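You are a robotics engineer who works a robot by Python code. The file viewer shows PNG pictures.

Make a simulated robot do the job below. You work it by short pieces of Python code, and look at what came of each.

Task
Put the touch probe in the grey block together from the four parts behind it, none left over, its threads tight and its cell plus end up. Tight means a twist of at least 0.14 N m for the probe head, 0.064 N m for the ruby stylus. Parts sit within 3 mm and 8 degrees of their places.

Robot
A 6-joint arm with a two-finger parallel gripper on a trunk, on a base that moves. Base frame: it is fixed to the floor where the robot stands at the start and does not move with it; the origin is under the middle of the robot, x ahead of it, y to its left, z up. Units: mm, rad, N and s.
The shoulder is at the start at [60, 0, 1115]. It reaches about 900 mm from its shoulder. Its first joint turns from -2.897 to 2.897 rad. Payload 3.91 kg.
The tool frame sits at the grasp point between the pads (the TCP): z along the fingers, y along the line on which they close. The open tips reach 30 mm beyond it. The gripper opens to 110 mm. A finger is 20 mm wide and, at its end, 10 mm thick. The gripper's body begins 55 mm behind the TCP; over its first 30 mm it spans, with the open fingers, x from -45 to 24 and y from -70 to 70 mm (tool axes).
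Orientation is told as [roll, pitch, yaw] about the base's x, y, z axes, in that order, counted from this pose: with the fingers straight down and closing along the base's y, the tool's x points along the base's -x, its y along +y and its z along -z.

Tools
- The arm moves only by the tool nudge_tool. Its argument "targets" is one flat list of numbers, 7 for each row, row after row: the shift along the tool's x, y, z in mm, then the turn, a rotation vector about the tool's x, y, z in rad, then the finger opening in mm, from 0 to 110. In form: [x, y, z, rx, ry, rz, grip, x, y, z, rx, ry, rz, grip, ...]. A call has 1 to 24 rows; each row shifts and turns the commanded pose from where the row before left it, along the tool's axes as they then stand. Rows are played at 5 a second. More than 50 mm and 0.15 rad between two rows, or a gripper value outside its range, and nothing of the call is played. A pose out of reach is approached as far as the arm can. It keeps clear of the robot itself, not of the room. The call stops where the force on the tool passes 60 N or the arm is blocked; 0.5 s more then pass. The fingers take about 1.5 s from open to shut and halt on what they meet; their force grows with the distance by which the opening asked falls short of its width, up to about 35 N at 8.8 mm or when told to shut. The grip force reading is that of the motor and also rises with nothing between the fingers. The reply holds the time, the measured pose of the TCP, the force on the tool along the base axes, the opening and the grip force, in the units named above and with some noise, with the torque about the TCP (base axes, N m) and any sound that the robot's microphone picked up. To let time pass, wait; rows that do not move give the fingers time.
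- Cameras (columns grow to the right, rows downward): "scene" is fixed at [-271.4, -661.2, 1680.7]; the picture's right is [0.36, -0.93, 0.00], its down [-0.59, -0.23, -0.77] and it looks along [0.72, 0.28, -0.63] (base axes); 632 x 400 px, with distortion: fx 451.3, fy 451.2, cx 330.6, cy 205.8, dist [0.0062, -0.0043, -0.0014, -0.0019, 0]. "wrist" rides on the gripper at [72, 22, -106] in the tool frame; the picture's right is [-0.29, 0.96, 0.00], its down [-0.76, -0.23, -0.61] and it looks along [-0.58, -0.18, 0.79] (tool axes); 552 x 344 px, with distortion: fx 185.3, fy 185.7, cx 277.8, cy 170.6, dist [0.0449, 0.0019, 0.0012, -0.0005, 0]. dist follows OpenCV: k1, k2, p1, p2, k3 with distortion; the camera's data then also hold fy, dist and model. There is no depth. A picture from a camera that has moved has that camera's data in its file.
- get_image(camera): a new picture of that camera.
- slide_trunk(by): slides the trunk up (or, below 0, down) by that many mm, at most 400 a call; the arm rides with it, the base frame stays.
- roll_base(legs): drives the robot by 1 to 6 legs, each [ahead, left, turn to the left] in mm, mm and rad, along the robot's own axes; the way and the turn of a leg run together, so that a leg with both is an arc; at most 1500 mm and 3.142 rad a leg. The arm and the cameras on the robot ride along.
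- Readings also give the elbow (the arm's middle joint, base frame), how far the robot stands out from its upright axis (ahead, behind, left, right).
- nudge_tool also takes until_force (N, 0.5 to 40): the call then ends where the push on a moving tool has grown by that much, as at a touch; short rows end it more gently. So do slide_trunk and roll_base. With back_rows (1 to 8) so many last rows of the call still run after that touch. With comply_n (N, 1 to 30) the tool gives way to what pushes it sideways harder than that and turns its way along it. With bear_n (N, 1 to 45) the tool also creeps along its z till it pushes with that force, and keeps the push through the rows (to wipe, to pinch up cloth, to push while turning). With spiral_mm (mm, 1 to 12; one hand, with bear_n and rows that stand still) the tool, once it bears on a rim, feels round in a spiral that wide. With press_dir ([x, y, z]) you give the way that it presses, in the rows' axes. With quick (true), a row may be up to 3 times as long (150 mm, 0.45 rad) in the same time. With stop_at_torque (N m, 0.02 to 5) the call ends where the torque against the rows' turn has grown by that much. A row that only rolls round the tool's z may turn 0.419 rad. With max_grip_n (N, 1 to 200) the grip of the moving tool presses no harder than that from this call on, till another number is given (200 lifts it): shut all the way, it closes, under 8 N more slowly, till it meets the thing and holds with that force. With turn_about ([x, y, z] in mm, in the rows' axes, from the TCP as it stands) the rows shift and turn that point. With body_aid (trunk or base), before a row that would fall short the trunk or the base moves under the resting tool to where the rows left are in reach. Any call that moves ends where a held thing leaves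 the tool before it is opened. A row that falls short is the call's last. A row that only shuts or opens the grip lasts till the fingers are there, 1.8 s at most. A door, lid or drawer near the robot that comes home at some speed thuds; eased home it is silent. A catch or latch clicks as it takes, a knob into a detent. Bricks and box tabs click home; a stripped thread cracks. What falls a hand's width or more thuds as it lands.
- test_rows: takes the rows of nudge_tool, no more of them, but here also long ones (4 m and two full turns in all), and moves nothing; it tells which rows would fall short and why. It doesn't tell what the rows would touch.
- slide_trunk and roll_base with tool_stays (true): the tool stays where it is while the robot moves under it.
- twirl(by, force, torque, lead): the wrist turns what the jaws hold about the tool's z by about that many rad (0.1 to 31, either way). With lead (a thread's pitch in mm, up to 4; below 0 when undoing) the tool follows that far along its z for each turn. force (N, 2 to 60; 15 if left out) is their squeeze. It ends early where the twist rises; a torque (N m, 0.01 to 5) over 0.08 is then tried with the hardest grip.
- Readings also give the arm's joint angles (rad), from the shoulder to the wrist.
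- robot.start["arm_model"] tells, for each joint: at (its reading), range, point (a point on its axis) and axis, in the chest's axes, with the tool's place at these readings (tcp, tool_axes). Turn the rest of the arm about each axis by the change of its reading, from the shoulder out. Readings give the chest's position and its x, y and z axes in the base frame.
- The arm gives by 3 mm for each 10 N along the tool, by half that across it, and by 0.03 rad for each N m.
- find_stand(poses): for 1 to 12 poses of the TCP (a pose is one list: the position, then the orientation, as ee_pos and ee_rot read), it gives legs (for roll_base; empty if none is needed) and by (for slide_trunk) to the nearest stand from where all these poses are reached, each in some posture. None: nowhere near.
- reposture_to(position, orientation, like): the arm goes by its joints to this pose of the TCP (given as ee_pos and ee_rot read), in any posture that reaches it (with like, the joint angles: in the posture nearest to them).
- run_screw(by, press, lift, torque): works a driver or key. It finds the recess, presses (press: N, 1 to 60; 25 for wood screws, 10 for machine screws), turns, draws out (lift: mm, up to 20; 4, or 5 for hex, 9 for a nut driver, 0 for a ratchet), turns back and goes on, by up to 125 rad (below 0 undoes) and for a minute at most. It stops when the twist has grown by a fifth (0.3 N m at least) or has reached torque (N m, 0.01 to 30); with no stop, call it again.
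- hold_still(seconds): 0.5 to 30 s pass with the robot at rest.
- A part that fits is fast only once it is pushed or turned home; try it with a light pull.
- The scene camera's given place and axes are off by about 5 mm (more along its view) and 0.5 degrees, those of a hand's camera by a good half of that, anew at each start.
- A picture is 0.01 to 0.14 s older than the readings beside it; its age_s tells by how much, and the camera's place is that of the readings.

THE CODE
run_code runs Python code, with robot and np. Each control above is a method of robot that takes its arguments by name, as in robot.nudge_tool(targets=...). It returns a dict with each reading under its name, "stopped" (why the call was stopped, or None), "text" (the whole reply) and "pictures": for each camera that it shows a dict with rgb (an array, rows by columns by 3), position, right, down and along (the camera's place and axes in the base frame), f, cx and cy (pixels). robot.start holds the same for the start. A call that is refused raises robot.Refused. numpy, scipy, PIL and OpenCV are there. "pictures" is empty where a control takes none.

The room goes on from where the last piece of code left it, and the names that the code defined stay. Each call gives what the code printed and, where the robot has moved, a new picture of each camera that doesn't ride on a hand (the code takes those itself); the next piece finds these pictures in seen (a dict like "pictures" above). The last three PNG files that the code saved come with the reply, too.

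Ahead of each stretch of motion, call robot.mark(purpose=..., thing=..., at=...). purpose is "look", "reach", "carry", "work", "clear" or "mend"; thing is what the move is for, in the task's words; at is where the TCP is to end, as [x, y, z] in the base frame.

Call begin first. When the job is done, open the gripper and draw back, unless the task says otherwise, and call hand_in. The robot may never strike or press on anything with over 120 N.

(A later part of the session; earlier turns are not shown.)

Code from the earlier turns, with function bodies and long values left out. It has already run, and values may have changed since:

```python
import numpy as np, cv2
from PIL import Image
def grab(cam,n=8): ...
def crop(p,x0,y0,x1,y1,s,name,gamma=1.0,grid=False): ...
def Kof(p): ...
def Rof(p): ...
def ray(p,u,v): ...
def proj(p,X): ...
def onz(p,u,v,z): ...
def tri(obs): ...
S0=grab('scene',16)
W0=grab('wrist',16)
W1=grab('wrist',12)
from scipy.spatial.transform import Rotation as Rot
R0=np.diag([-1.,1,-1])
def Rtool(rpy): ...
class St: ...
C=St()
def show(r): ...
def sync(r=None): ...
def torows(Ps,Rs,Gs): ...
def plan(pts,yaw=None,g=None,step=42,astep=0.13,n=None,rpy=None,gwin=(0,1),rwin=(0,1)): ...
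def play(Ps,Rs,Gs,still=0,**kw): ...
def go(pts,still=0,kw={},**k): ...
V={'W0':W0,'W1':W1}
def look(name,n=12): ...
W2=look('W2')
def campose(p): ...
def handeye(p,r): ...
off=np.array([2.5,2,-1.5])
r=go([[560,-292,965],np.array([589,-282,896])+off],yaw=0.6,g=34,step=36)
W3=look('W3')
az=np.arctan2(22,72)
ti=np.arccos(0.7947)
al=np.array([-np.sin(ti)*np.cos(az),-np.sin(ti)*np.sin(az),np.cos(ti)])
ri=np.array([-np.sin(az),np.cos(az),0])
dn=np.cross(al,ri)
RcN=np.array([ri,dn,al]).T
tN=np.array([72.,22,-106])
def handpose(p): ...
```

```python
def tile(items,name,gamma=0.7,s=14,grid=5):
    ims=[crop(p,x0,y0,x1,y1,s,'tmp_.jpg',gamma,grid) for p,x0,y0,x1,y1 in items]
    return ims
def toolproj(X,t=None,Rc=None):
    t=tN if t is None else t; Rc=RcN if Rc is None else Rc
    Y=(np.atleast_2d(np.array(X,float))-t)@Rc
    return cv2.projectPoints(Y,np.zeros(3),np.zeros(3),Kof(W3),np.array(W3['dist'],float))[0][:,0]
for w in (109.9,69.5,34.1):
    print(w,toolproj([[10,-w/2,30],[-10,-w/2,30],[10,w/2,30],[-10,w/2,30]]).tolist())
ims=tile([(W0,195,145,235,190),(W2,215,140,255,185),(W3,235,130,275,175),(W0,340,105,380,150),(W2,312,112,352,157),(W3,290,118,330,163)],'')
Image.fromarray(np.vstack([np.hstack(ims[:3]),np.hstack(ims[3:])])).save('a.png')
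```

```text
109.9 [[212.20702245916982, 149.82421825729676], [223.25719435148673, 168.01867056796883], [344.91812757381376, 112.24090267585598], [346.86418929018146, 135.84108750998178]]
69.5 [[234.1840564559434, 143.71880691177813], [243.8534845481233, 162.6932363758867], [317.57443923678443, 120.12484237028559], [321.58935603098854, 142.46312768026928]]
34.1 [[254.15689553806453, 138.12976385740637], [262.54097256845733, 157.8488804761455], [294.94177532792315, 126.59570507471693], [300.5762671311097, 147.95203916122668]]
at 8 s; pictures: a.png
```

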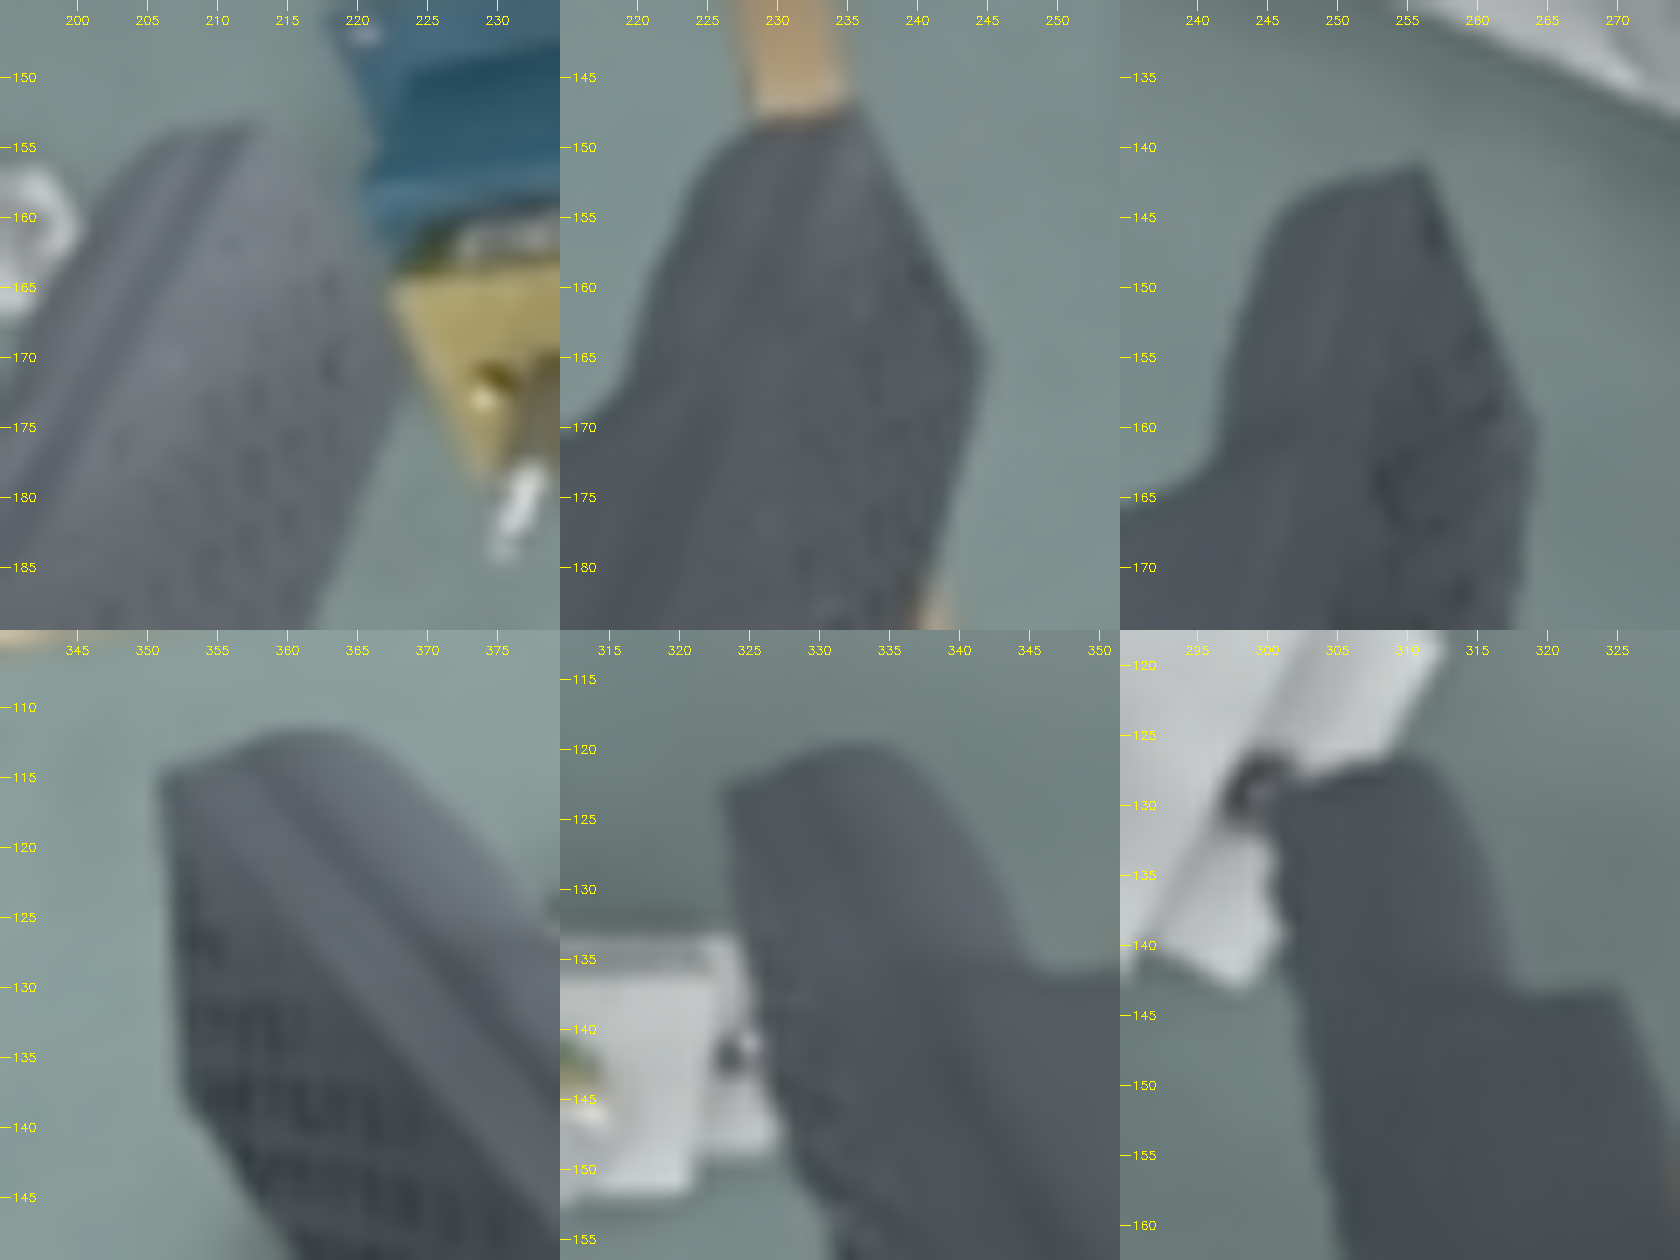

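```python
from scipy.optimize import least_squares
from scipy.ndimage import map_coordinates, gaussian_filter
KW=Kof(W3); DW=np.array(W3['dist'],float)
def pj(Y):
    Y=np.atleast_2d(Y); x=Y[:,0]/Y[:,2]; y=Y[:,1]/Y[:,2]; r2=x*x+y*y; k1,k2,p1,p2,k3=DW
    f=1+k1*r2+k2*r2*r2
    return np.c_[KW[0,0]*(x*f+2*p1*x*y+p2*(r2+2*x*x))+KW[0,2],KW[1,1]*(y*f+p1*(r2+2*y*y)+2*p2*x*y)+KW[1,2]]
CAL=np.zeros(6)
def mount(c=None):
    c=CAL if c is None else c
    return tN+c[:3],Rot.from_rotvec(c[3:6]).as_matrix()@RcN
def cal(p,c=None):
    P,R=handpose(p); t,Rc=mount(c); q=dict(p); q['position']=P+R@t; M=R@Rc; q['right'],q['down'],q['along']=M[:,0],M[:,1],M[:,2]; return q
def pw(p,X,c=None):
    P,R=handpose(p); t,Rc=mount(c); return pj(((np.atleast_2d(X)-P)@R-t)@Rc)
def ortho(p,X,half,res,c=None,rgb=False):
    g=np.arange(-half,half+1e-6,res); xx,yy=np.meshgrid(g,g,indexing='ij')
    uv=pw(p,np.c_[X[0]+xx.ravel(),X[1]+yy.ravel(),np.full(xx.size,X[2])],c)
    if rgb: return np.stack([map_coordinates(p['rgb'][...,k],[uv[:,1],uv[:,0]],order=3,mode='nearest').reshape(xx.shape) for k in range(3)],-1)
    return map_coordinates(p['rgb'].mean(2),[uv[:,1],uv[:,0]],order=3,mode='nearest').reshape(xx.shape)
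OBS={
'ruby':{'W0':(120.9,191.5),'W1':(347.4,110),'W2':(275,157.6),'W3':(197.1,111.2)},
's1':{'W1':(331.6,105.5),'W2':(261,143.2),'W3':(184.8,78.6)},
's2':{'W0':(155.5,177.6),'W1':(378.3,95.8),'W2':(323.8,142),'W3':(299.6,129.2)},
'A':{'W2':(263.5,137.5),'W3':(191.2,65.2)},'B':{'W2':(322.6,136),'W3':(303.3,116.5)},
'C':{'W2':(320.7,151.7),'W3':(289,143.7)},'D':{'W2':(264.4,153.3),'W3':(186,101.3)},
'E':{'W2':(256.4,135.5),'W3':(179.3,55.7)},'F':{'W2':(258.2,150.6),'W3':(176,92.3)},
'ps':{'W2':(407,116.7),'W3':(424.8,141.4),'W1':(442.2,63.6)},'p1':{'W2':(406.3,107),'W3':(432.6,126.8)},
'p2':{'W2':(399.2,125.5),'W3':(408.7,149.3)},'p3':{'W2':(410.5,128.1),'W3':(423.7,159.2)},
'p4':{'W2':(418.7,109.7),'W3':(449.8,136.6)},'pin':{'W2':(437.1,126),'W3':(469.6,169.8)},
'body':{'W1':(378.3,31.0),'W0':(79.2,161.6),'W2':(301.8,53.7)},
'head':{'W1':(218.4,79.8),'W2':(40.3,73.5)},
'h1':{'W1':(287.7,150.7),'W0':(105,211),'W2':(199.3,192.3)},
'h2':{'W1':(221,161.6),'W0':(50.7,218.7),'W2':(93.7,195.8)},
'ribs':{'W2':(202,147),'W3':(14,7.5),'W1':(291,115.5)},
}
FING=[(109.9,-1,1,213.3,152.6),(109.9,-1,-1,223.8,169.8),(109.9,1,1,350.7,114.6),(109.9,1,-1,352.4,138.2),
(69.5,-1,1,235.8,146.5),(69.5,-1,-1,245.2,164.7),(69.5,1,1,322.8,122.8),(69.5,1,-1,326.6,144.3),(34.1,-1,1,256.2,140.7),(34.1,-1,-1,264.4,159.8)]
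def BA(OBS,fing=True,verbose=True,sig=0.3):
    names=list(OBS); X0=np.array([tri([(cal(V[v]),*uv) for v,uv in OBS[n].items()])[0] for n in names])
    HP={v:handpose(V[v]) for v in V}
    def res(x,split=False):
        c=x[:6]; t,Rc=mount(c); hw,dy,zt=x[6:9]; X=x[9:].reshape(-1,3); out=[];lab=[]
        for n,Xi in zip(names,X):
            for v,uv in OBS[n].items():
                P,R=HP[v]; out.append((pj(((Xi-P)@R-t)@Rc)[0]-uv)/sig); lab.append((n,v))
        for w,sy,sx,u,v_ in FING:
            e=(pj((np.array([sx*hw,sy*(w/2+dy),zt])-t)@Rc)[0]-(u,v_))/0.3
            out.append(e*(1 if fing else 1e-3)); lab.append(('fing',w,sy,sx))
        if split: return out,lab
        return np.r_[np.ravel(out),c[:3]/3,c[3:]/0.005,(hw-10)/1,dy/2,(zt-30)/1.0]
    s=least_squares(res,np.r_[CAL,10,1,30,X0.ravel()],loss='soft_l1',x_scale='jac')
    cov=np.linalg.inv(s.jac.T@s.jac); sd=np.sqrt(np.diag(cov))
    print('t',s.x[:3],'+-',sd[:3],'rot mrad',s.x[3:6]*1e3,'+-',sd[3:6]*1e3,'finger',s.x[6:9],sd[6:9])
    o,l=res(s.x,True); print('rms px',np.sqrt(np.mean(np.square(o)))*sig)
    if verbose:
        for a,b in zip(o,l):
            if np.linalg.norm(a)*sig>0.5: print('  ',b,a*sig)
    return s.x[:6],dict(zip(names,s.x[9:].reshape(-1,3)))
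c1,X1=BA(OBS,False); c2,X2=BA(OBS,True)
for n in X2: print(n,X1[n],X2[n])
```

```text
t [ 4.04  1.89 -0.06] +- [0.97 1.09 3.  ] rot mrad [8.23 6.93 2.16] +- [0.99 2.02 0.78] finger [10.  0. 30.] [1. 2. 1.]
rms px 0.1317442006803054
t [ 2.11 -1.15  0.09] +- [0.63 0.29 1.38] rot mrad [5.49 3.97 0.59] +- [0.93 0.84 0.83] finger [ 9.83  1.68 29.93] [0.15 0.35 0.96]
rms px 0.2707713984887406
   ('C', 'W2') [0.51 0.13]
   ('p1', 'W2') [0.25 0.67]
   ('h2', 'W0') [-0.76  0.21]
   ('ribs', 'W2') [ 0.65 -0.41]
   ('fing', 109.9, -1, 1) [ 0.86 -0.08]
   ('fing', 109.9, -1, -1) [0.98 0.31]
   ('fing', 109.9, 1, -1) [-0.38 -0.53]
   ('fing', 34.1, -1, 1) [-0.51  0.46]
   ('fing', 34.1, -1, -1) [-0.64  0.42]
ruby [ 573.73 -344.11  874.62] [ 577.77 -345.36  873.24]
s1 [ 570.86 -369.96  826.99] [ 575.06 -371.32  824.88]
s2 [ 584.04 -259.94  826.01] [ 587.62 -260.64  825.72]
A [ 556.93 -362.31  834.54] [ 561.31 -364.06  831.32]
B [ 568.31 -263.33  833.47] [ 571.52 -264.25  833.98]
C [ 600.07 -266.09  831.51] [ 602.78 -267.08  832.85]
D [ 586.48 -365.94  835.46] [ 591.89 -368.11  831.07]
E [ 555.84 -374.95  824.49] [ 560.2  -376.86  821.08]
F [ 585.6  -378.13  825.16] [ 590.76 -380.31  821.12]
ps [ 559.45 -130.01  823.08] [ 562.26 -131.7   824.57]
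p1 [ 544.32 -134.12  821.79] [ 547.22 -136.17  823.73]
p2 [ 572.17 -138.9   823.61] [ 574.82 -140.88  825.51]
p3 [ 573.43 -127.82  835.71] [ 576.11 -129.72  837.35]
p4 [ 545.81 -123.21  834.16] [ 548.7  -125.11  835.75]
pin [ 561.7  -110.12  861.39] [ 564.5  -111.96  862.73]
body [ 438.71 -297.52  920.31] [ 441.79 -299.21  918.9 ]
head [ 426.55 -603.55  861.75] [ 430.04 -605.58  860.59]
h1 [ 654.26 -511.78  844.44] [ 658.94 -513.93  842.76]
h2 [ 629.54 -713.33  847.74] [ 633.92 -715.8   846.04]
ribs [ 563.53 -475.56  826.14] [ 567.63 -477.37  824.18]
at 8 s; pictures: none, as the robot has not moved
```

```python
OBS['cell']={'W2':(311.2,149.0),'W3':(276.6,129.2)}
LEVEL=[['A','B','C','D'],['s1','s2'],['E','F'],['p1','p2'],['p3','p4'],['h1','h2']]
def BA(OBS,fing=1.0,verbose=True,sig=0.25,intr=False,posesig=None):
    names=list(OBS); X0=np.array([tri([(cal(V[v]),*uv) for v,uv in OBS[n].items()])[0] for n in names])
    views=sorted({v for n in OBS for v in OBS[n]}); HP={v:handpose(V[v]) for v in views}; nv=len(views)
    def res(x,split=False):
        c=x[:6]; t,Rc=mount(c); hw,dy,zt=x[6:9]; sf,du,dv=x[9:12]; dP=x[12:12+6*nv].reshape(-1,6); X=x[12+6*nv:].reshape(-1,3); out=[];lab=[]
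        pp=np.array([KW[0,2],KW[1,2]])
        def PJ(Y): return (pj(Y)[0]-pp)*(1+sf)+pp+(du,dv)
        HQ={v:(HP[v][0]+dP[i,:3],Rot.from_rotvec(dP[i,3:]).as_matrix()@HP[v][1]) for i,v in enumerate(views)}
        for n,Xi in zip(names,X):
            for v,uv in OBS[n].items():
                P,R=HQ[v]; out.append((PJ(((Xi-P)@R-t)@Rc)-uv)/sig); lab.append((n,v))
        for w,sy,sx,u,v_ in FING:
            e=(PJ((np.array([sx*hw,sy*(w/2+dy),zt])-t)@Rc)-(u,v_))/0.3
            out.append(e*fing); lab.append(('fing',w,sy,sx))
        if split: return out,lab
        Z=dict(zip(names,X[:,2])); lv=[(Z[a]-np.mean([Z[b] for b in g]))/0.15 for g in LEVEL for a in g]
        ps=posesig or (0.05,0.0001)
        return np.r_[np.ravel(out),c[:3]/3,c[3:]/0.005,(hw-10)/1,dy/2,(zt-30)/1.0,lv,sf/(0.01 if intr else 1e-5),du/(1 if intr else 1e-3),dv/(1 if intr else 1e-3),(dP[:,:3]/ps[0]).ravel(),(dP[:,3:]/ps[1]).ravel()]
    s=least_squares(res,np.r_[CAL,10,1,30,0,0,0,np.zeros(6*nv),X0.ravel()],loss='soft_l1',x_scale='jac')
    cov=np.linalg.inv(s.jac.T@s.jac); sd=np.sqrt(np.diag(cov))
    print('t',s.x[:3],'+-',sd[:3],'rot mrad',s.x[3:6]*1e3,'+-',sd[3:6]*1e3,'finger',s.x[6:9],sd[6:9],'intr',s.x[9]*100,s.x[10:12],'cost',s.cost)
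    o,l=res(s.x,True); print('  rms px',np.sqrt(np.mean(np.square(o)))*sig)
    if posesig: print(dict(zip(views,s.x[12:12+6*nv].reshape(-1,6)*[1,1,1,1e3,1e3,1e3])))
    if verbose:
        for a,b in zip(o,l):
            if np.linalg.norm(a)*sig>0.5: print('  ',b,a*sig)
    return s.x[:6],dict(zip(names,s.x[12+6*nv:].reshape(-1,3)))
P3,R3=handpose(W3)
for kw in [dict(fing=1e-3),dict(fing=1),dict(fing=1,intr=True),dict(fing=1,posesig=(0.7,0.001))]:
    c,X=BA(OBS,**kw); print('   cell',X['cell'],'in tool',R3.T@(X['cell']-P3),'rack z',X['A'][2],'body',X['body'])
```

```text
t [ 3.45  1.81 -0.08] +- [0.8  1.03 3.  ] rot mrad [7.83 7.24 1.97] +- [0.84 1.86 0.7 ] finger [10.  0. 30.] [1. 2. 1.] intr -7.972025669001743e-08 [0. 0.] cost 20.193402467247168
  rms px 0.15475559022831728
   ('p1', 'W2') [0.03 0.52]
   ('h2', 'W1') [-0.38  0.52]
   ('h2', 'W2') [ 0.24 -0.58]
   cell [ 580.25 -285.1   851.56] in tool [10.69  1.34 43.77] rack z 834.2085160942199 body [ 439.25 -297.39  920.12]
t [ 2.04 -1.2   0.12] +- [0.72 0.32 1.48] rot mrad [5.19 4.21 0.63] +- [0.94 0.76 0.76] finger [ 9.82  1.66 29.92] [0.16 0.4  0.96] intr -3.7194942756549392e-06 [-0.  0.] cost 42.29609402100718
  rms px 0.23128150370367667
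   ('p1', 'W2') [0.05 0.78]
   ('p4', 'W2') [-0.01  0.51]
   ('h2', 'W1') [-0.33  0.54]
   ('h2', 'W2') [ 0.55 -0.5 ]
   ('ribs', 'W2') [ 0.51 -0.35]
   ('fing', 109.9, -1, 1) [ 0.71 -0.06]
   ('fing', 109.9, -1, -1) [0.81 0.27]
   ('fing', 109.9, 1, -1) [-0.32 -0.45]
   ('fing', 34.1, -1, 1) [-0.41  0.38]
   ('fing', 34.1, -1, -1) [-0.52  0.35]
   cell [ 583.65 -286.09  850.51] in tool [ 8.45 -1.41 44.82] rack z 832.4495900065112 body [ 441.82 -298.97  918.79]
t [ 1.   -2.08  1.91] +- [0.66 0.37 1.49] rot mrad [8.57 4.26 1.97] +- [1.3  3.49 1.05] finger [ 9.69  1.12 29.75] [0.14 0.35 1.01] intr -0.36055767658101734 [-1.5   0.24] cost 37.44472690932177
  rms px 0.22544806421095354
   ('p1', 'W2') [0.04 0.84]
   ('p4', 'W2') [-0.02  0.57]
   ('h1', 'W0') [-0.72 -0.04]
   ('h2', 'W1') [-0.46  0.54]
   ('ribs', 'W2') [ 0.73 -0.19]
   ('fing', 109.9, -1, 1) [ 0.54 -0.03]
   ('fing', 109.9, -1, -1) [0.57 0.26]
   ('fing', 109.9, 1, -1) [-0.19 -0.49]
   cell [ 584.31 -285.64  849.39] in tool [ 7.66 -1.41 45.94] rack z 831.8147680478212 body [ 442.59 -299.35  918.78]
t [ 0.03 -1.97  3.47] +- [0.6  0.32 1.36] rot mrad [ 3.67  4.4  -1.44] +- [1.71 2.47 1.6 ] finger [ 9.54  0.58 29.74] [0.13 0.29 1.03] intr 2.12454524569161e-08 [0. 0.] cost 21.55183945627194
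  rms px 0.1474402864435029
{'W0': array([-0.6 , -0.09,  0.06, -0.41,  0.13, -0.82]), 'W1': array([ 0.23, -0.03,  0.13, -0.13, -0.1 ,  0.  ]), 'W2': array([ 0.31,  0.54, -0.38,  2.17,  0.07, -0.28]), 'W3': array([-0.05, -0.35,  0.15, -0.29,  0.02,  0.39])}
   ('p2', 'W2') [ 0.01 -0.53]
   ('fing', 109.9, 1, -1) [-0.04 -0.55]
   cell [ 585.45 -285.56  847.42] in tool [ 6.67 -1.99 47.91] rack z 830.3084456431243 body [ 443.99 -298.7   915.22]
at 8 s; pictures: none, as the robot has not moved
```

```python
CAL=c.copy()
def now():
    p=robot.get_image(camera='wrist')['pictures']['wrist']; return handpose(p)
def offs(): 
    P,R=now(); return P-C.p
tgt=np.array([585.2,-285.6,882])
robot.mark(purpose='reach',thing='cell',at=[585,-286,865])
r=go([tgt-np.array([-1.0,0.5,0.3])],yaw=1.1,g=30,still=2)
W4=look('W4'); print(handpose(W4)[0],np.round(Rot.from_matrix(handpose(W4)[1]@R0).as_euler('xyz'),4).tolist())
crop(W4,0,0,552,344,3,'a.png',0.8,20)
crop(W4,220,70,340,190,10,'b.png',1.0,10)
```

```text
{'stopped': None, 't': 10.0, 'ee_pos': [585.8, -286.2, 882.3], 'ee_rot': [0.002, -0.005, 1.101], 'force': [0.0, -0.8, -0.3], 'ft_torque': [-0.05, 0.0, 0.01], 'width': 30.8, 'finger_force': 0.2, 'joint angles': [-0.728, 1.229, 0.0, 0.805, 0.003, 1.103, -0.393]}
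  >> ['mean force: [0.29, 0.02, 0.22]', "joints allow a turn about the tool's z of: [3.316, -2.618]"]
  cmd [586.2, -286.1, 881.7] meas-cmd [-0.4, -0.1, 0.6] rot err [0.0054, -0.0005, 0.001]
[ 585.67 -285.25  881.5 ] [0.0016, -0.0046, 1.1011]
at 10 s; pictures: scene, a.png, b.png
```

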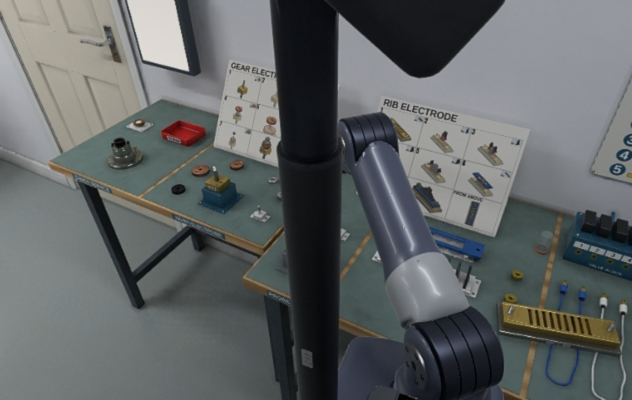

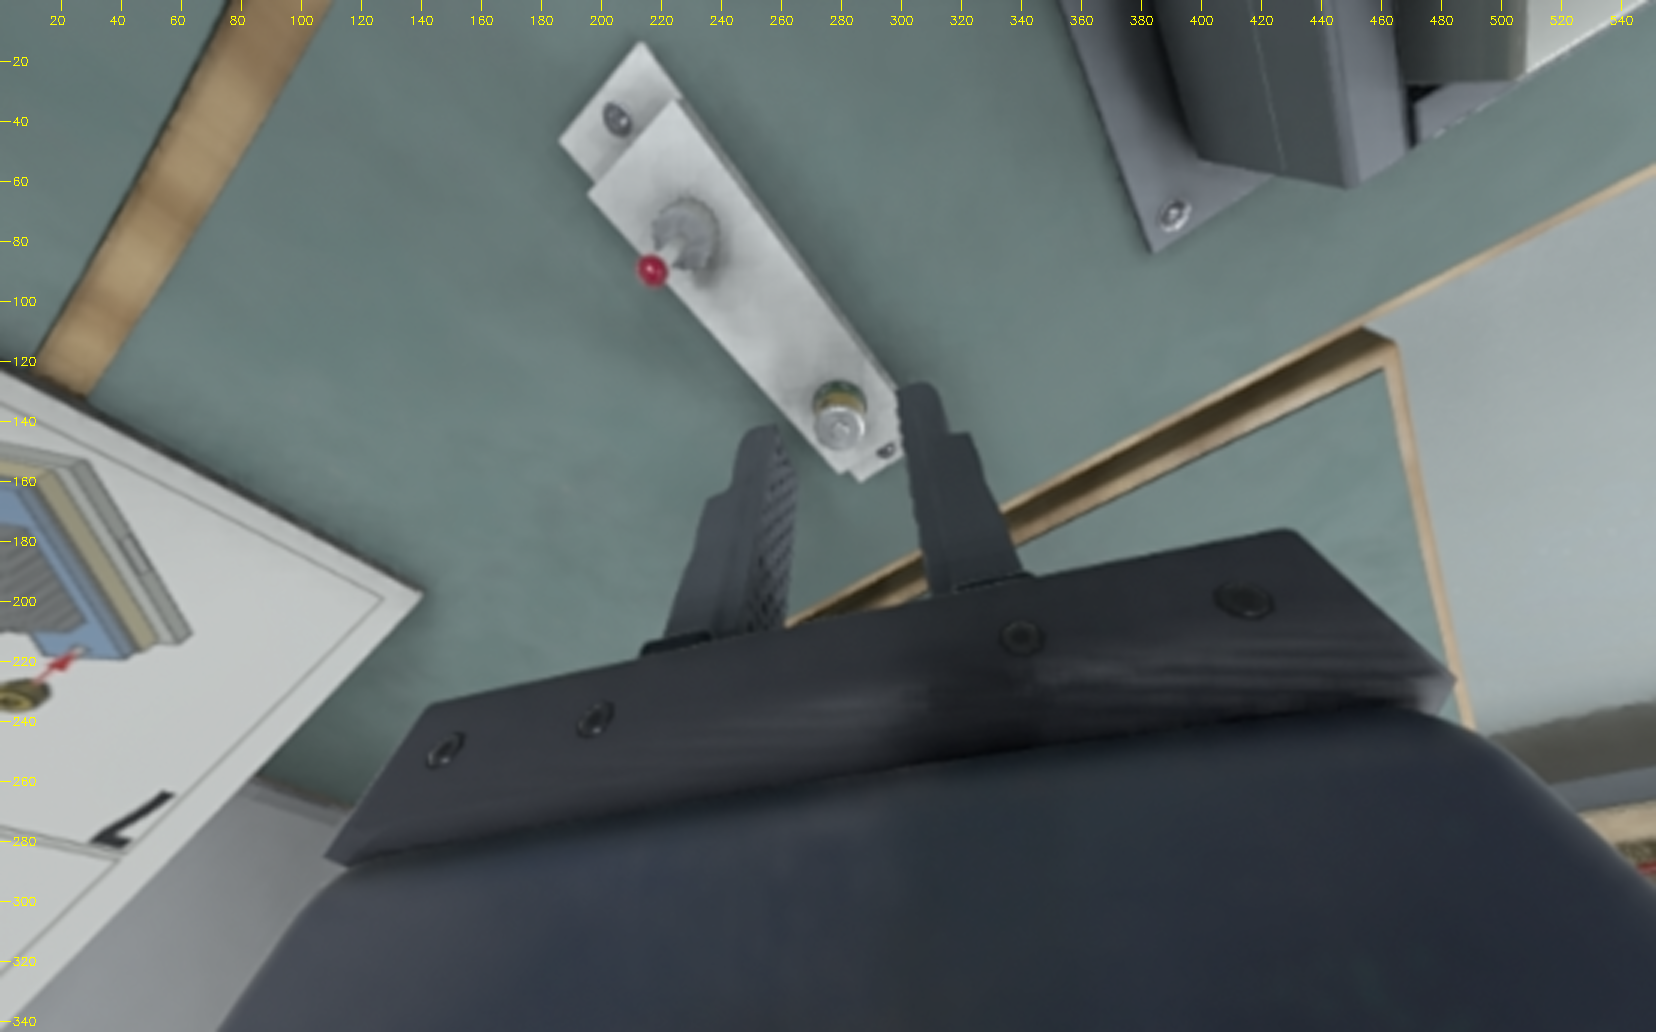

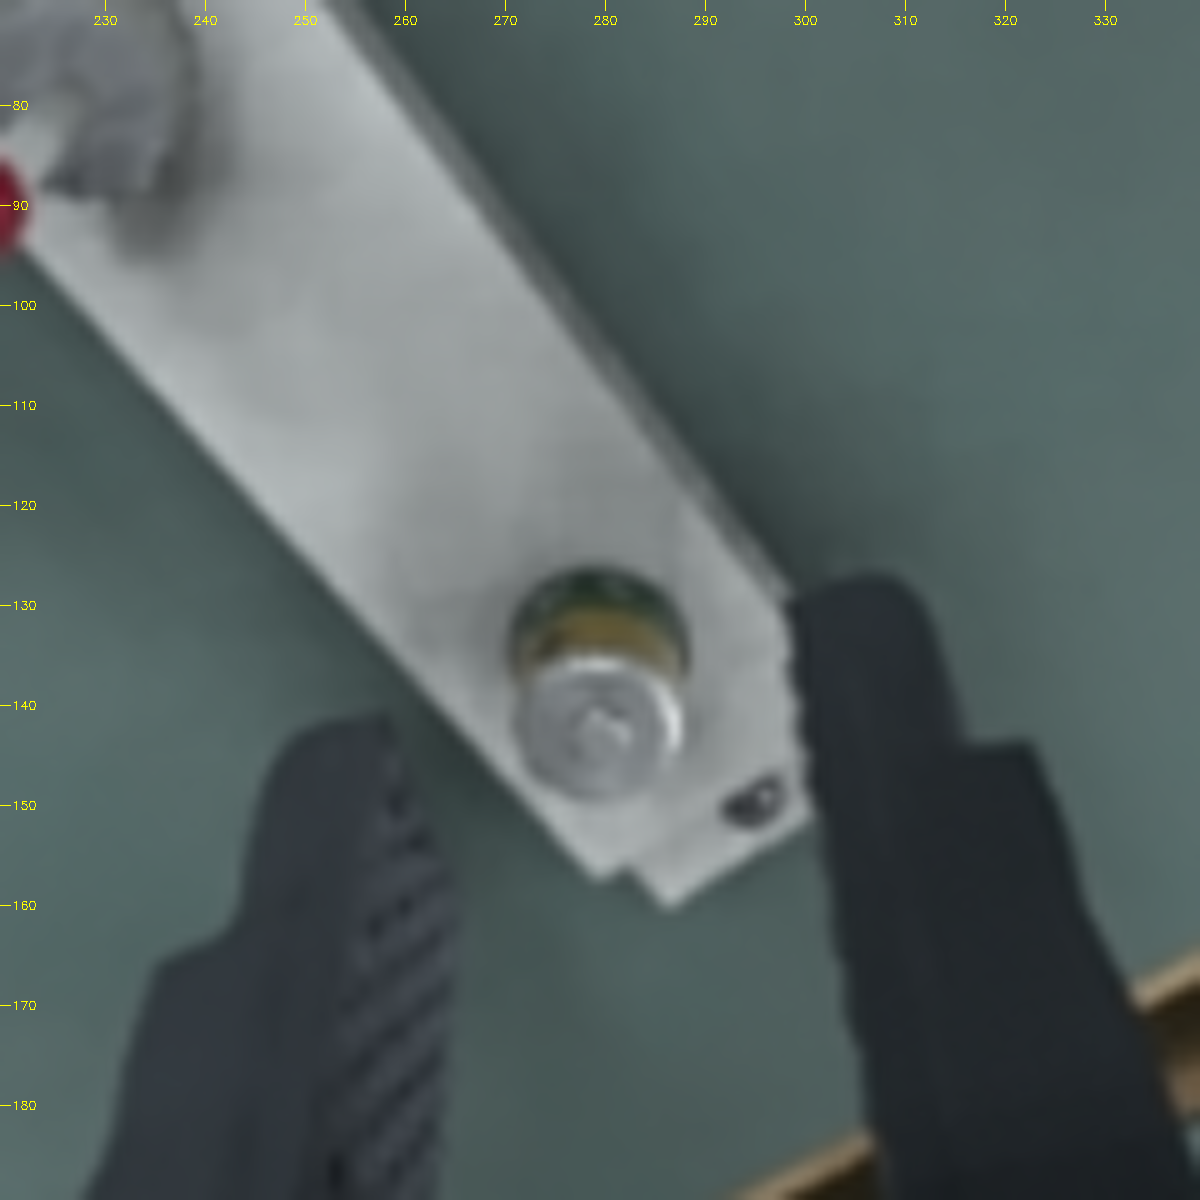

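```python
crop(W4,178,8,250,100,13,'a.png',1.0,5)
crop(W4,370,40,420,95,14,'b.png',0.8,5)
crop(W3,325,0,370,30,14,'c.png',0.8,5)
```

```text
at 10 s; pictures: a.png, b.png, c.png
```

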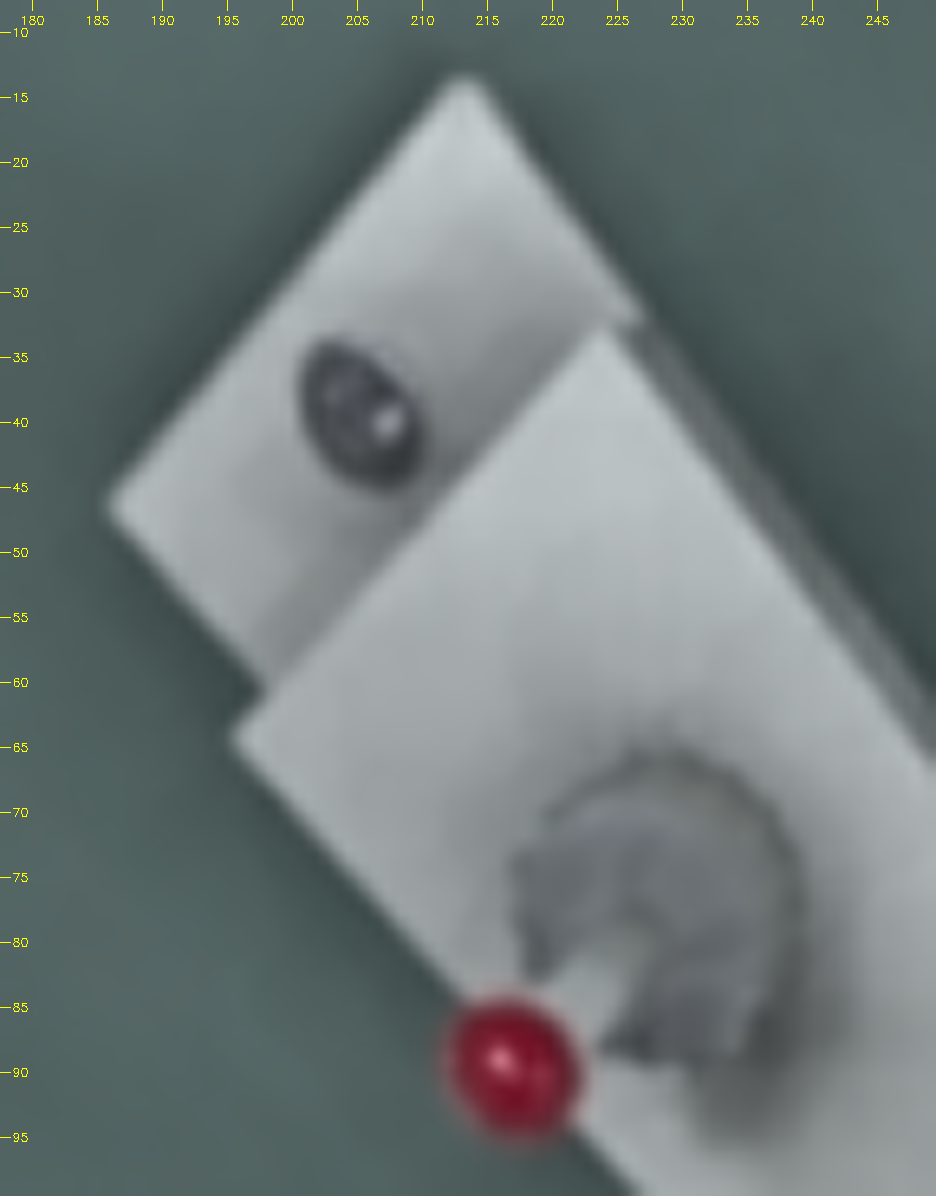

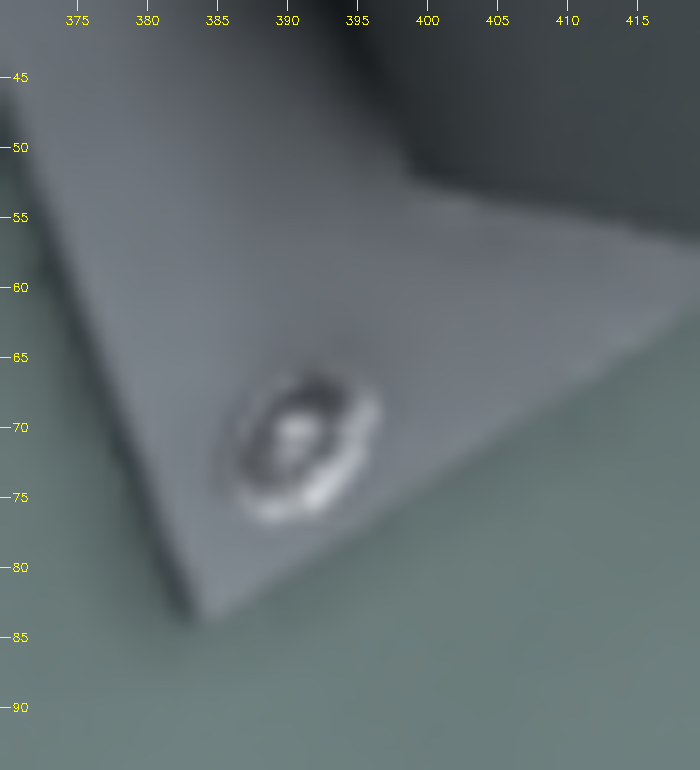

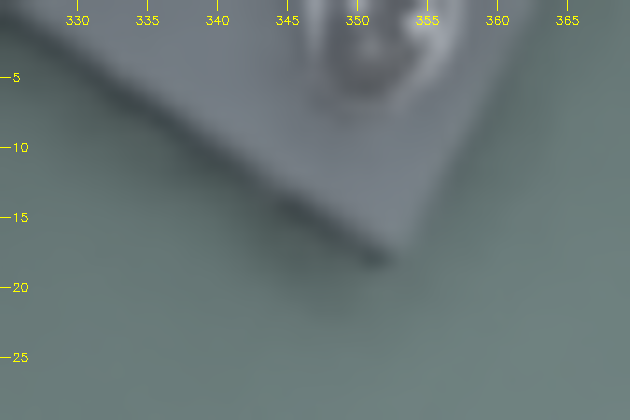

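```python
for n,uv in {'ruby':(217.1,89.7),'s1':(205.2,39.4),'s2':(294.9,149.7),'A':(223.8,32.2),'D':(194.9,64.4),'E':(213.2,12.3),'F':(185.4,46.6),'C':(279.2,158.0),'cell':(279.3,142.3)}.items(): OBS[n]['W4']=uv
OBS['G']={'W3':(298.5,143.4),'W4':(286.3,160.8)}; LEVEL[2].append('G')
OBS['bc']={'W3':(353.0,17.8),'W4':(383.8,84.3),'W0':(136.7,154.6)}
FING+= [(30.5,-1,1,258.0,140.4),(30.5,-1,-1,265.7,159.3),(30.5,1,1,298.0,129.4)]
P4,R4=handpose(W4)
for kw in [dict(fing=1e-3),dict(fing=1),dict(fing=1,intr=True),dict(fing=1,posesig=(0.5,0.001))]:
    c,X=BA(OBS,**kw); print('   cell',X['cell'],'in tool',R4.T@(X['cell']-P4),'rack z',X['A'][2],'flange',X['E'][2],'body',X['body'],'ruby',X['ruby'])
```

```text
t [0.01 0.27 0.08] +- [0.34 0.47 3.  ] rot mrad [5.21 7.33 0.78] +- [0.93 0.95 0.64] finger [10.  0. 30.] [1. 2. 1.] intr -2.1018388270643837e-06 [-0.  0.] cost 43.70907238939269
  rms px 0.1770733446000264
   ('p1', 'W2') [0.04 0.65]
   ('h2', 'W1') [-0.32  0.52]
   ('h2', 'W2') [ 0.58 -0.73]
   ('ribs', 'W2') [ 0.35 -0.39]
   cell [ 585.75 -284.26  846.94] in tool [-0.75  0.33 34.56] rack z 832.103894236394 flange 823.4475468905433 body [ 442.88 -297.49  918.71] ruby [ 578.55 -343.98  872.71]
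t [ 0.5  -1.74  2.51] +- [0.33 0.16 1.14] rot mrad [ 3.49  4.05 -0.16] +- [0.72 0.83 0.65] finger [ 9.56  0.94 29.73] [0.11 0.18 1.03] intr -4.019918319484586e-06 [-0.  0.] cost 61.65608235331536
  rms px 0.21256042297571656
   ('p1', 'W2') [0.05 0.76]
   ('h2', 'W1') [-0.28  0.51]
   ('h2', 'W2') [ 0.74 -0.57]
   ('ribs', 'W2') [ 0.43 -0.37]
   ('fing', 109.9, 1, -1) [-0.12 -0.73]
   ('fing', 30.5, 1, 1) [-0.53  0.08]
   cell [ 587.02 -284.95  844.36] in tool [-0.7  -1.13 37.14] rack z 829.2825419684079 flange 820.725394184905 body [ 443.48 -298.42  915.51] ruby [ 579.82 -344.89  870.02]
t [ 0.21 -2.25  3.03] +- [0.4  0.26 1.27] rot mrad [7.   2.35 0.84] +- [1.65 2.74 0.97] finger [ 9.53  0.77 29.69] [0.11 0.21 1.05] intr -0.21759840913537543 [-1.17  0.59] cost 58.047684111137066
  rms px 0.22604845986627967
   ('s1', 'W4') [ 0.52 -0.07]
   ('p1', 'W2') [0.04 0.87]
   ('p4', 'W2') [-0.01  0.59]
   ('h1', 'W0') [-0.64 -0.03]
   ('h2', 'W1') [-0.44  0.59]
   ('h2', 'W2') [ 0.63 -0.34]
   ('ribs', 'W2') [ 0.68 -0.21]
   ('fing', 109.9, 1, -1) [-0.1 -0.7]
   ('fing', 30.5, 1, 1) [-0.71  0.13]
   cell [ 586.96 -284.8   844.24] in tool [-0.81 -1.01 37.26] rack z 829.3241633361177 flange 820.8099607601611 body [ 443.74 -298.96  916.16] ruby [ 579.67 -344.67  870.44]
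t [ 0.64 -1.85  2.51] +- [0.51 0.27 1.25] rot mrad [ 3.66  3.73 -1.15] +- [1.38 1.85 1.43] finger [ 9.58  0.96 29.78] [0.11 0.23 1.01] intr 7.701079595132372e-08 [0. 0.] cost 29.260886060607152
  rms px 0.1561391878808732
{'W0': array([-0.32, -0.03,  0.02, -0.38,  0.15, -1.04]), 'W1': array([ 0.13, -0.11,  0.1 , -0.19, -0.17, -0.01]), 'W2': array([ 0.35,  0.45, -0.31,  2.36,  0.03, -0.15]), 'W3': array([ 0.22, -0.25,  0.09, -0.36, -0.04,  0.29]), 'W4': array([-0.47,  0.03,  0.05, -0.  ,  0.14, -0.05])}
   ('p2', 'W2') [ 0.01 -0.53]
   ('fing', 109.9, 1, -1) [-0.06 -0.65]
   cell [ 586.68 -285.28  845.21] in tool [-0.26 -0.97 36.28] rack z 830.4276925072126 flange 822.1233687181249 body [ 443.59 -298.69  916.06] ruby [ 579.53 -344.94  870.83]
at 10 s; pictures: none, as the robot has not moved
```

```python
CAL=c.copy()
d=R4@np.array([-0.4,-0.9,0])+np.array([0,0,-18.3])
r=go([C.p+d],g=24,step=9,still=1)
W5=look('W5',8); print(handpose(W5)[0])
r=play([C.p],[C.R],[0],still=1,max_grip_n=18)
W6=look('W6',8); print(handpose(W6)[0])
ims=tile([(W5,245,115,315,190),(W6,245,115,315,190)],'',gamma=0.9,s=12)
Image.fromarray(np.hstack(ims)).save('a.png')
```

```text
{'stopped': None, 't': 11.7, 'ee_pos': [585.1, -287.3, 864.2], 'ee_rot': [0.003, 0.0, 1.098], 'force': [-0.6, 0.2, 0.7], 'ft_torque': [0.02, -0.02, 0.02], 'width': 24.6, 'finger_force': 0.1, 'joint angles': [-0.726, 1.264, 0.0, 0.792, 0.003, 1.086, -0.393]}
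  >> ["joints allow a turn about the tool's z of: [3.316, -2.618]"]
  cmd [587.18, -286.15, 863.4] meas-cmd [-2.08, -1.15, 0.8] rot err [0.0014, 0.0027, -0.002]
[ 585.56 -285.53  863.25]
{'stopped': None, 't': 12.9, 'ee_pos': [585.0, -287.4, 864.2], 'ee_rot': [-0.002, -0.003, 1.102], 'force': [1.4, -0.2, 0.3], 'ft_torque': [0.0, -0.03, 0.01], 'width': 13.2, 'finger_force': 16.2, 'joint angles': [-0.728, 1.26, 0.0, 0.799, -0.002, 1.075, -0.389]}
  >> ['mean force: [0.33, -0.01, -0.06]', "joints allow a turn about the tool's z of: [3.316, -2.618]"]
  cmd [587.18, -286.15, 863.4] meas-cmd [-2.18, -1.25, 0.8] rot err [0.0018, -0.0031, 0.002]
[ 584.8  -286.68  862.98]
at 13 s; pictures: scene, a.png
```

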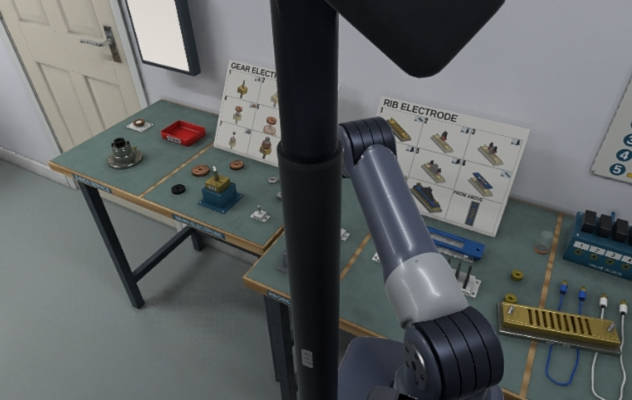

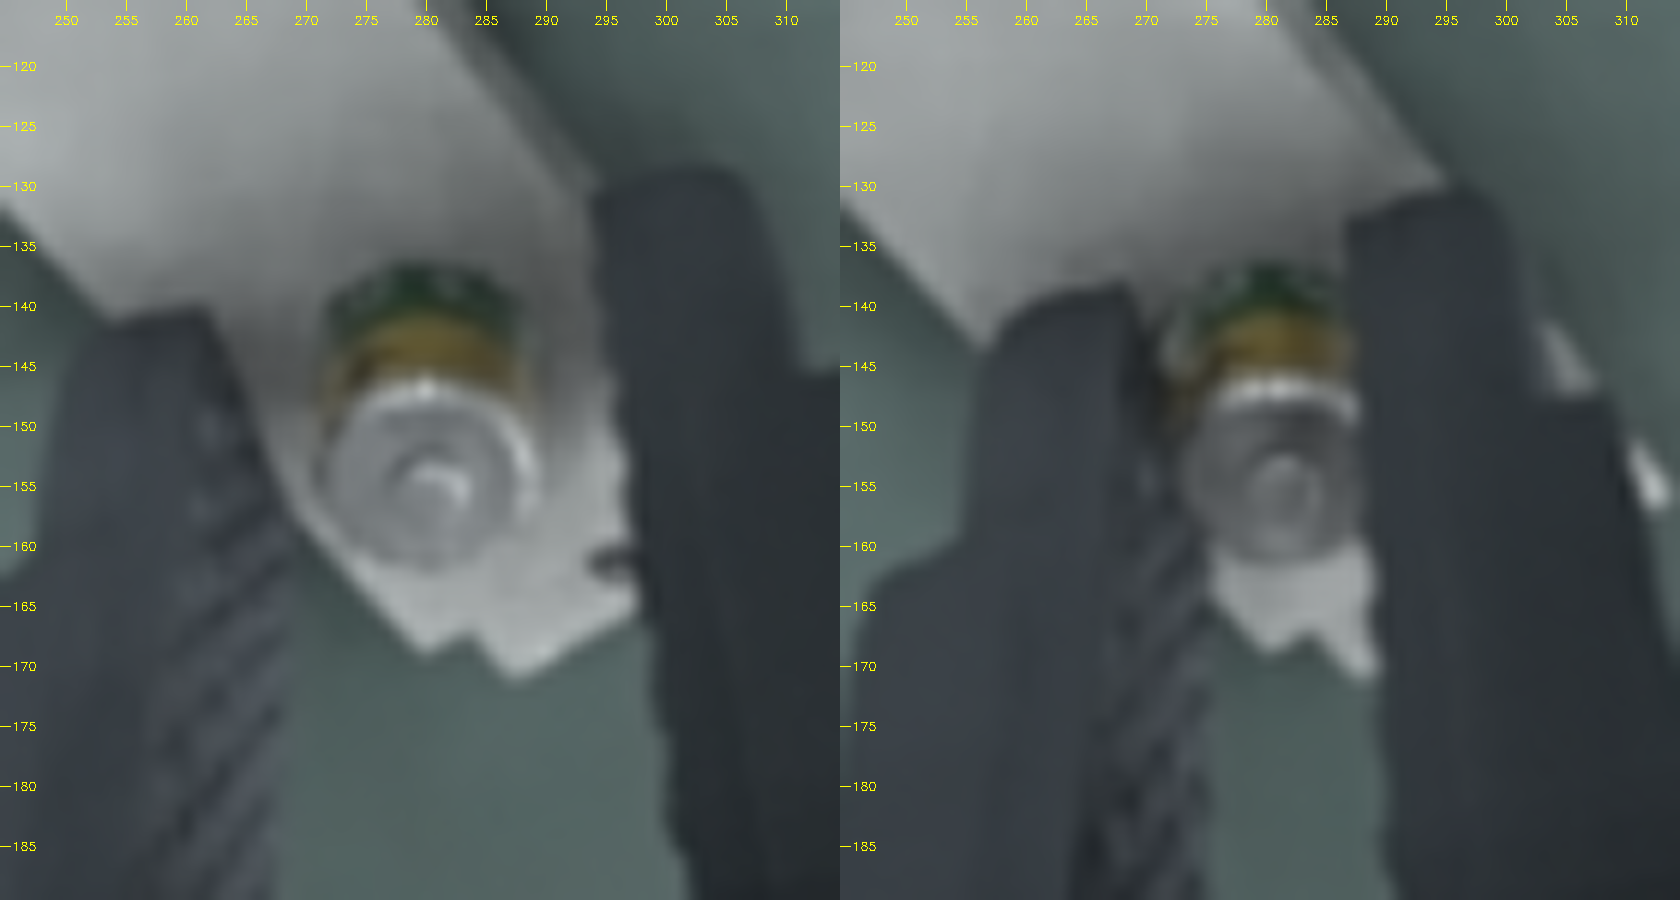

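```python
robot.mark(purpose='carry',thing='cell',at=[444,-299,978])
p0=C.p.copy(); R_=C.R.copy()
pre=[p0+[0,0,4],p0+[0,0,12],p0+[0,0,26]]
C.p=pre[-1]
Ps,Rs,Gs=plan([p0+[-8,-1,70],[520,-293,984],[444.6,-298.9,980]],yaw=0.35,step=34)
C.p=p0
r=play(pre+Ps,[R_]*3+Rs,[0]*3+Gs,still=2)
W7=look('W7'); print(handpose(W7)[0])
crop(W7,0,0,552,344,3,'a.png',0.8,20)
crop(W7,230,75,330,185,11,'b.png',0.8,10)
```

```text
{'stopped': None, 't': 15.6, 'ee_pos': [441.9, -299.9, 981.0], 'ee_rot': [0.001, -0.001, 0.349], 'force': [0.6, 0.5, -0.1], 'ft_torque': [0.0, 0.0, 0.02], 'width': 13.2, 'finger_force': 16.1, 'joint angles': [-0.892, 0.803, 0.0, 1.325, 0.002, 1.012, 0.524]}
  >> ['mean force: [-0.4, -0.56, -0.32]', "joints allow a turn about the tool's z of: [2.443, -3.491]"]
  cmd [444.6, -298.9, 980.0] meas-cmd [-2.7, -1.0, 1.0] rot err [0.0013, -0.0006, -0.001]
[ 442.41 -300.09  980.24]
at 16 s; pictures: scene, a.png, b.png
```

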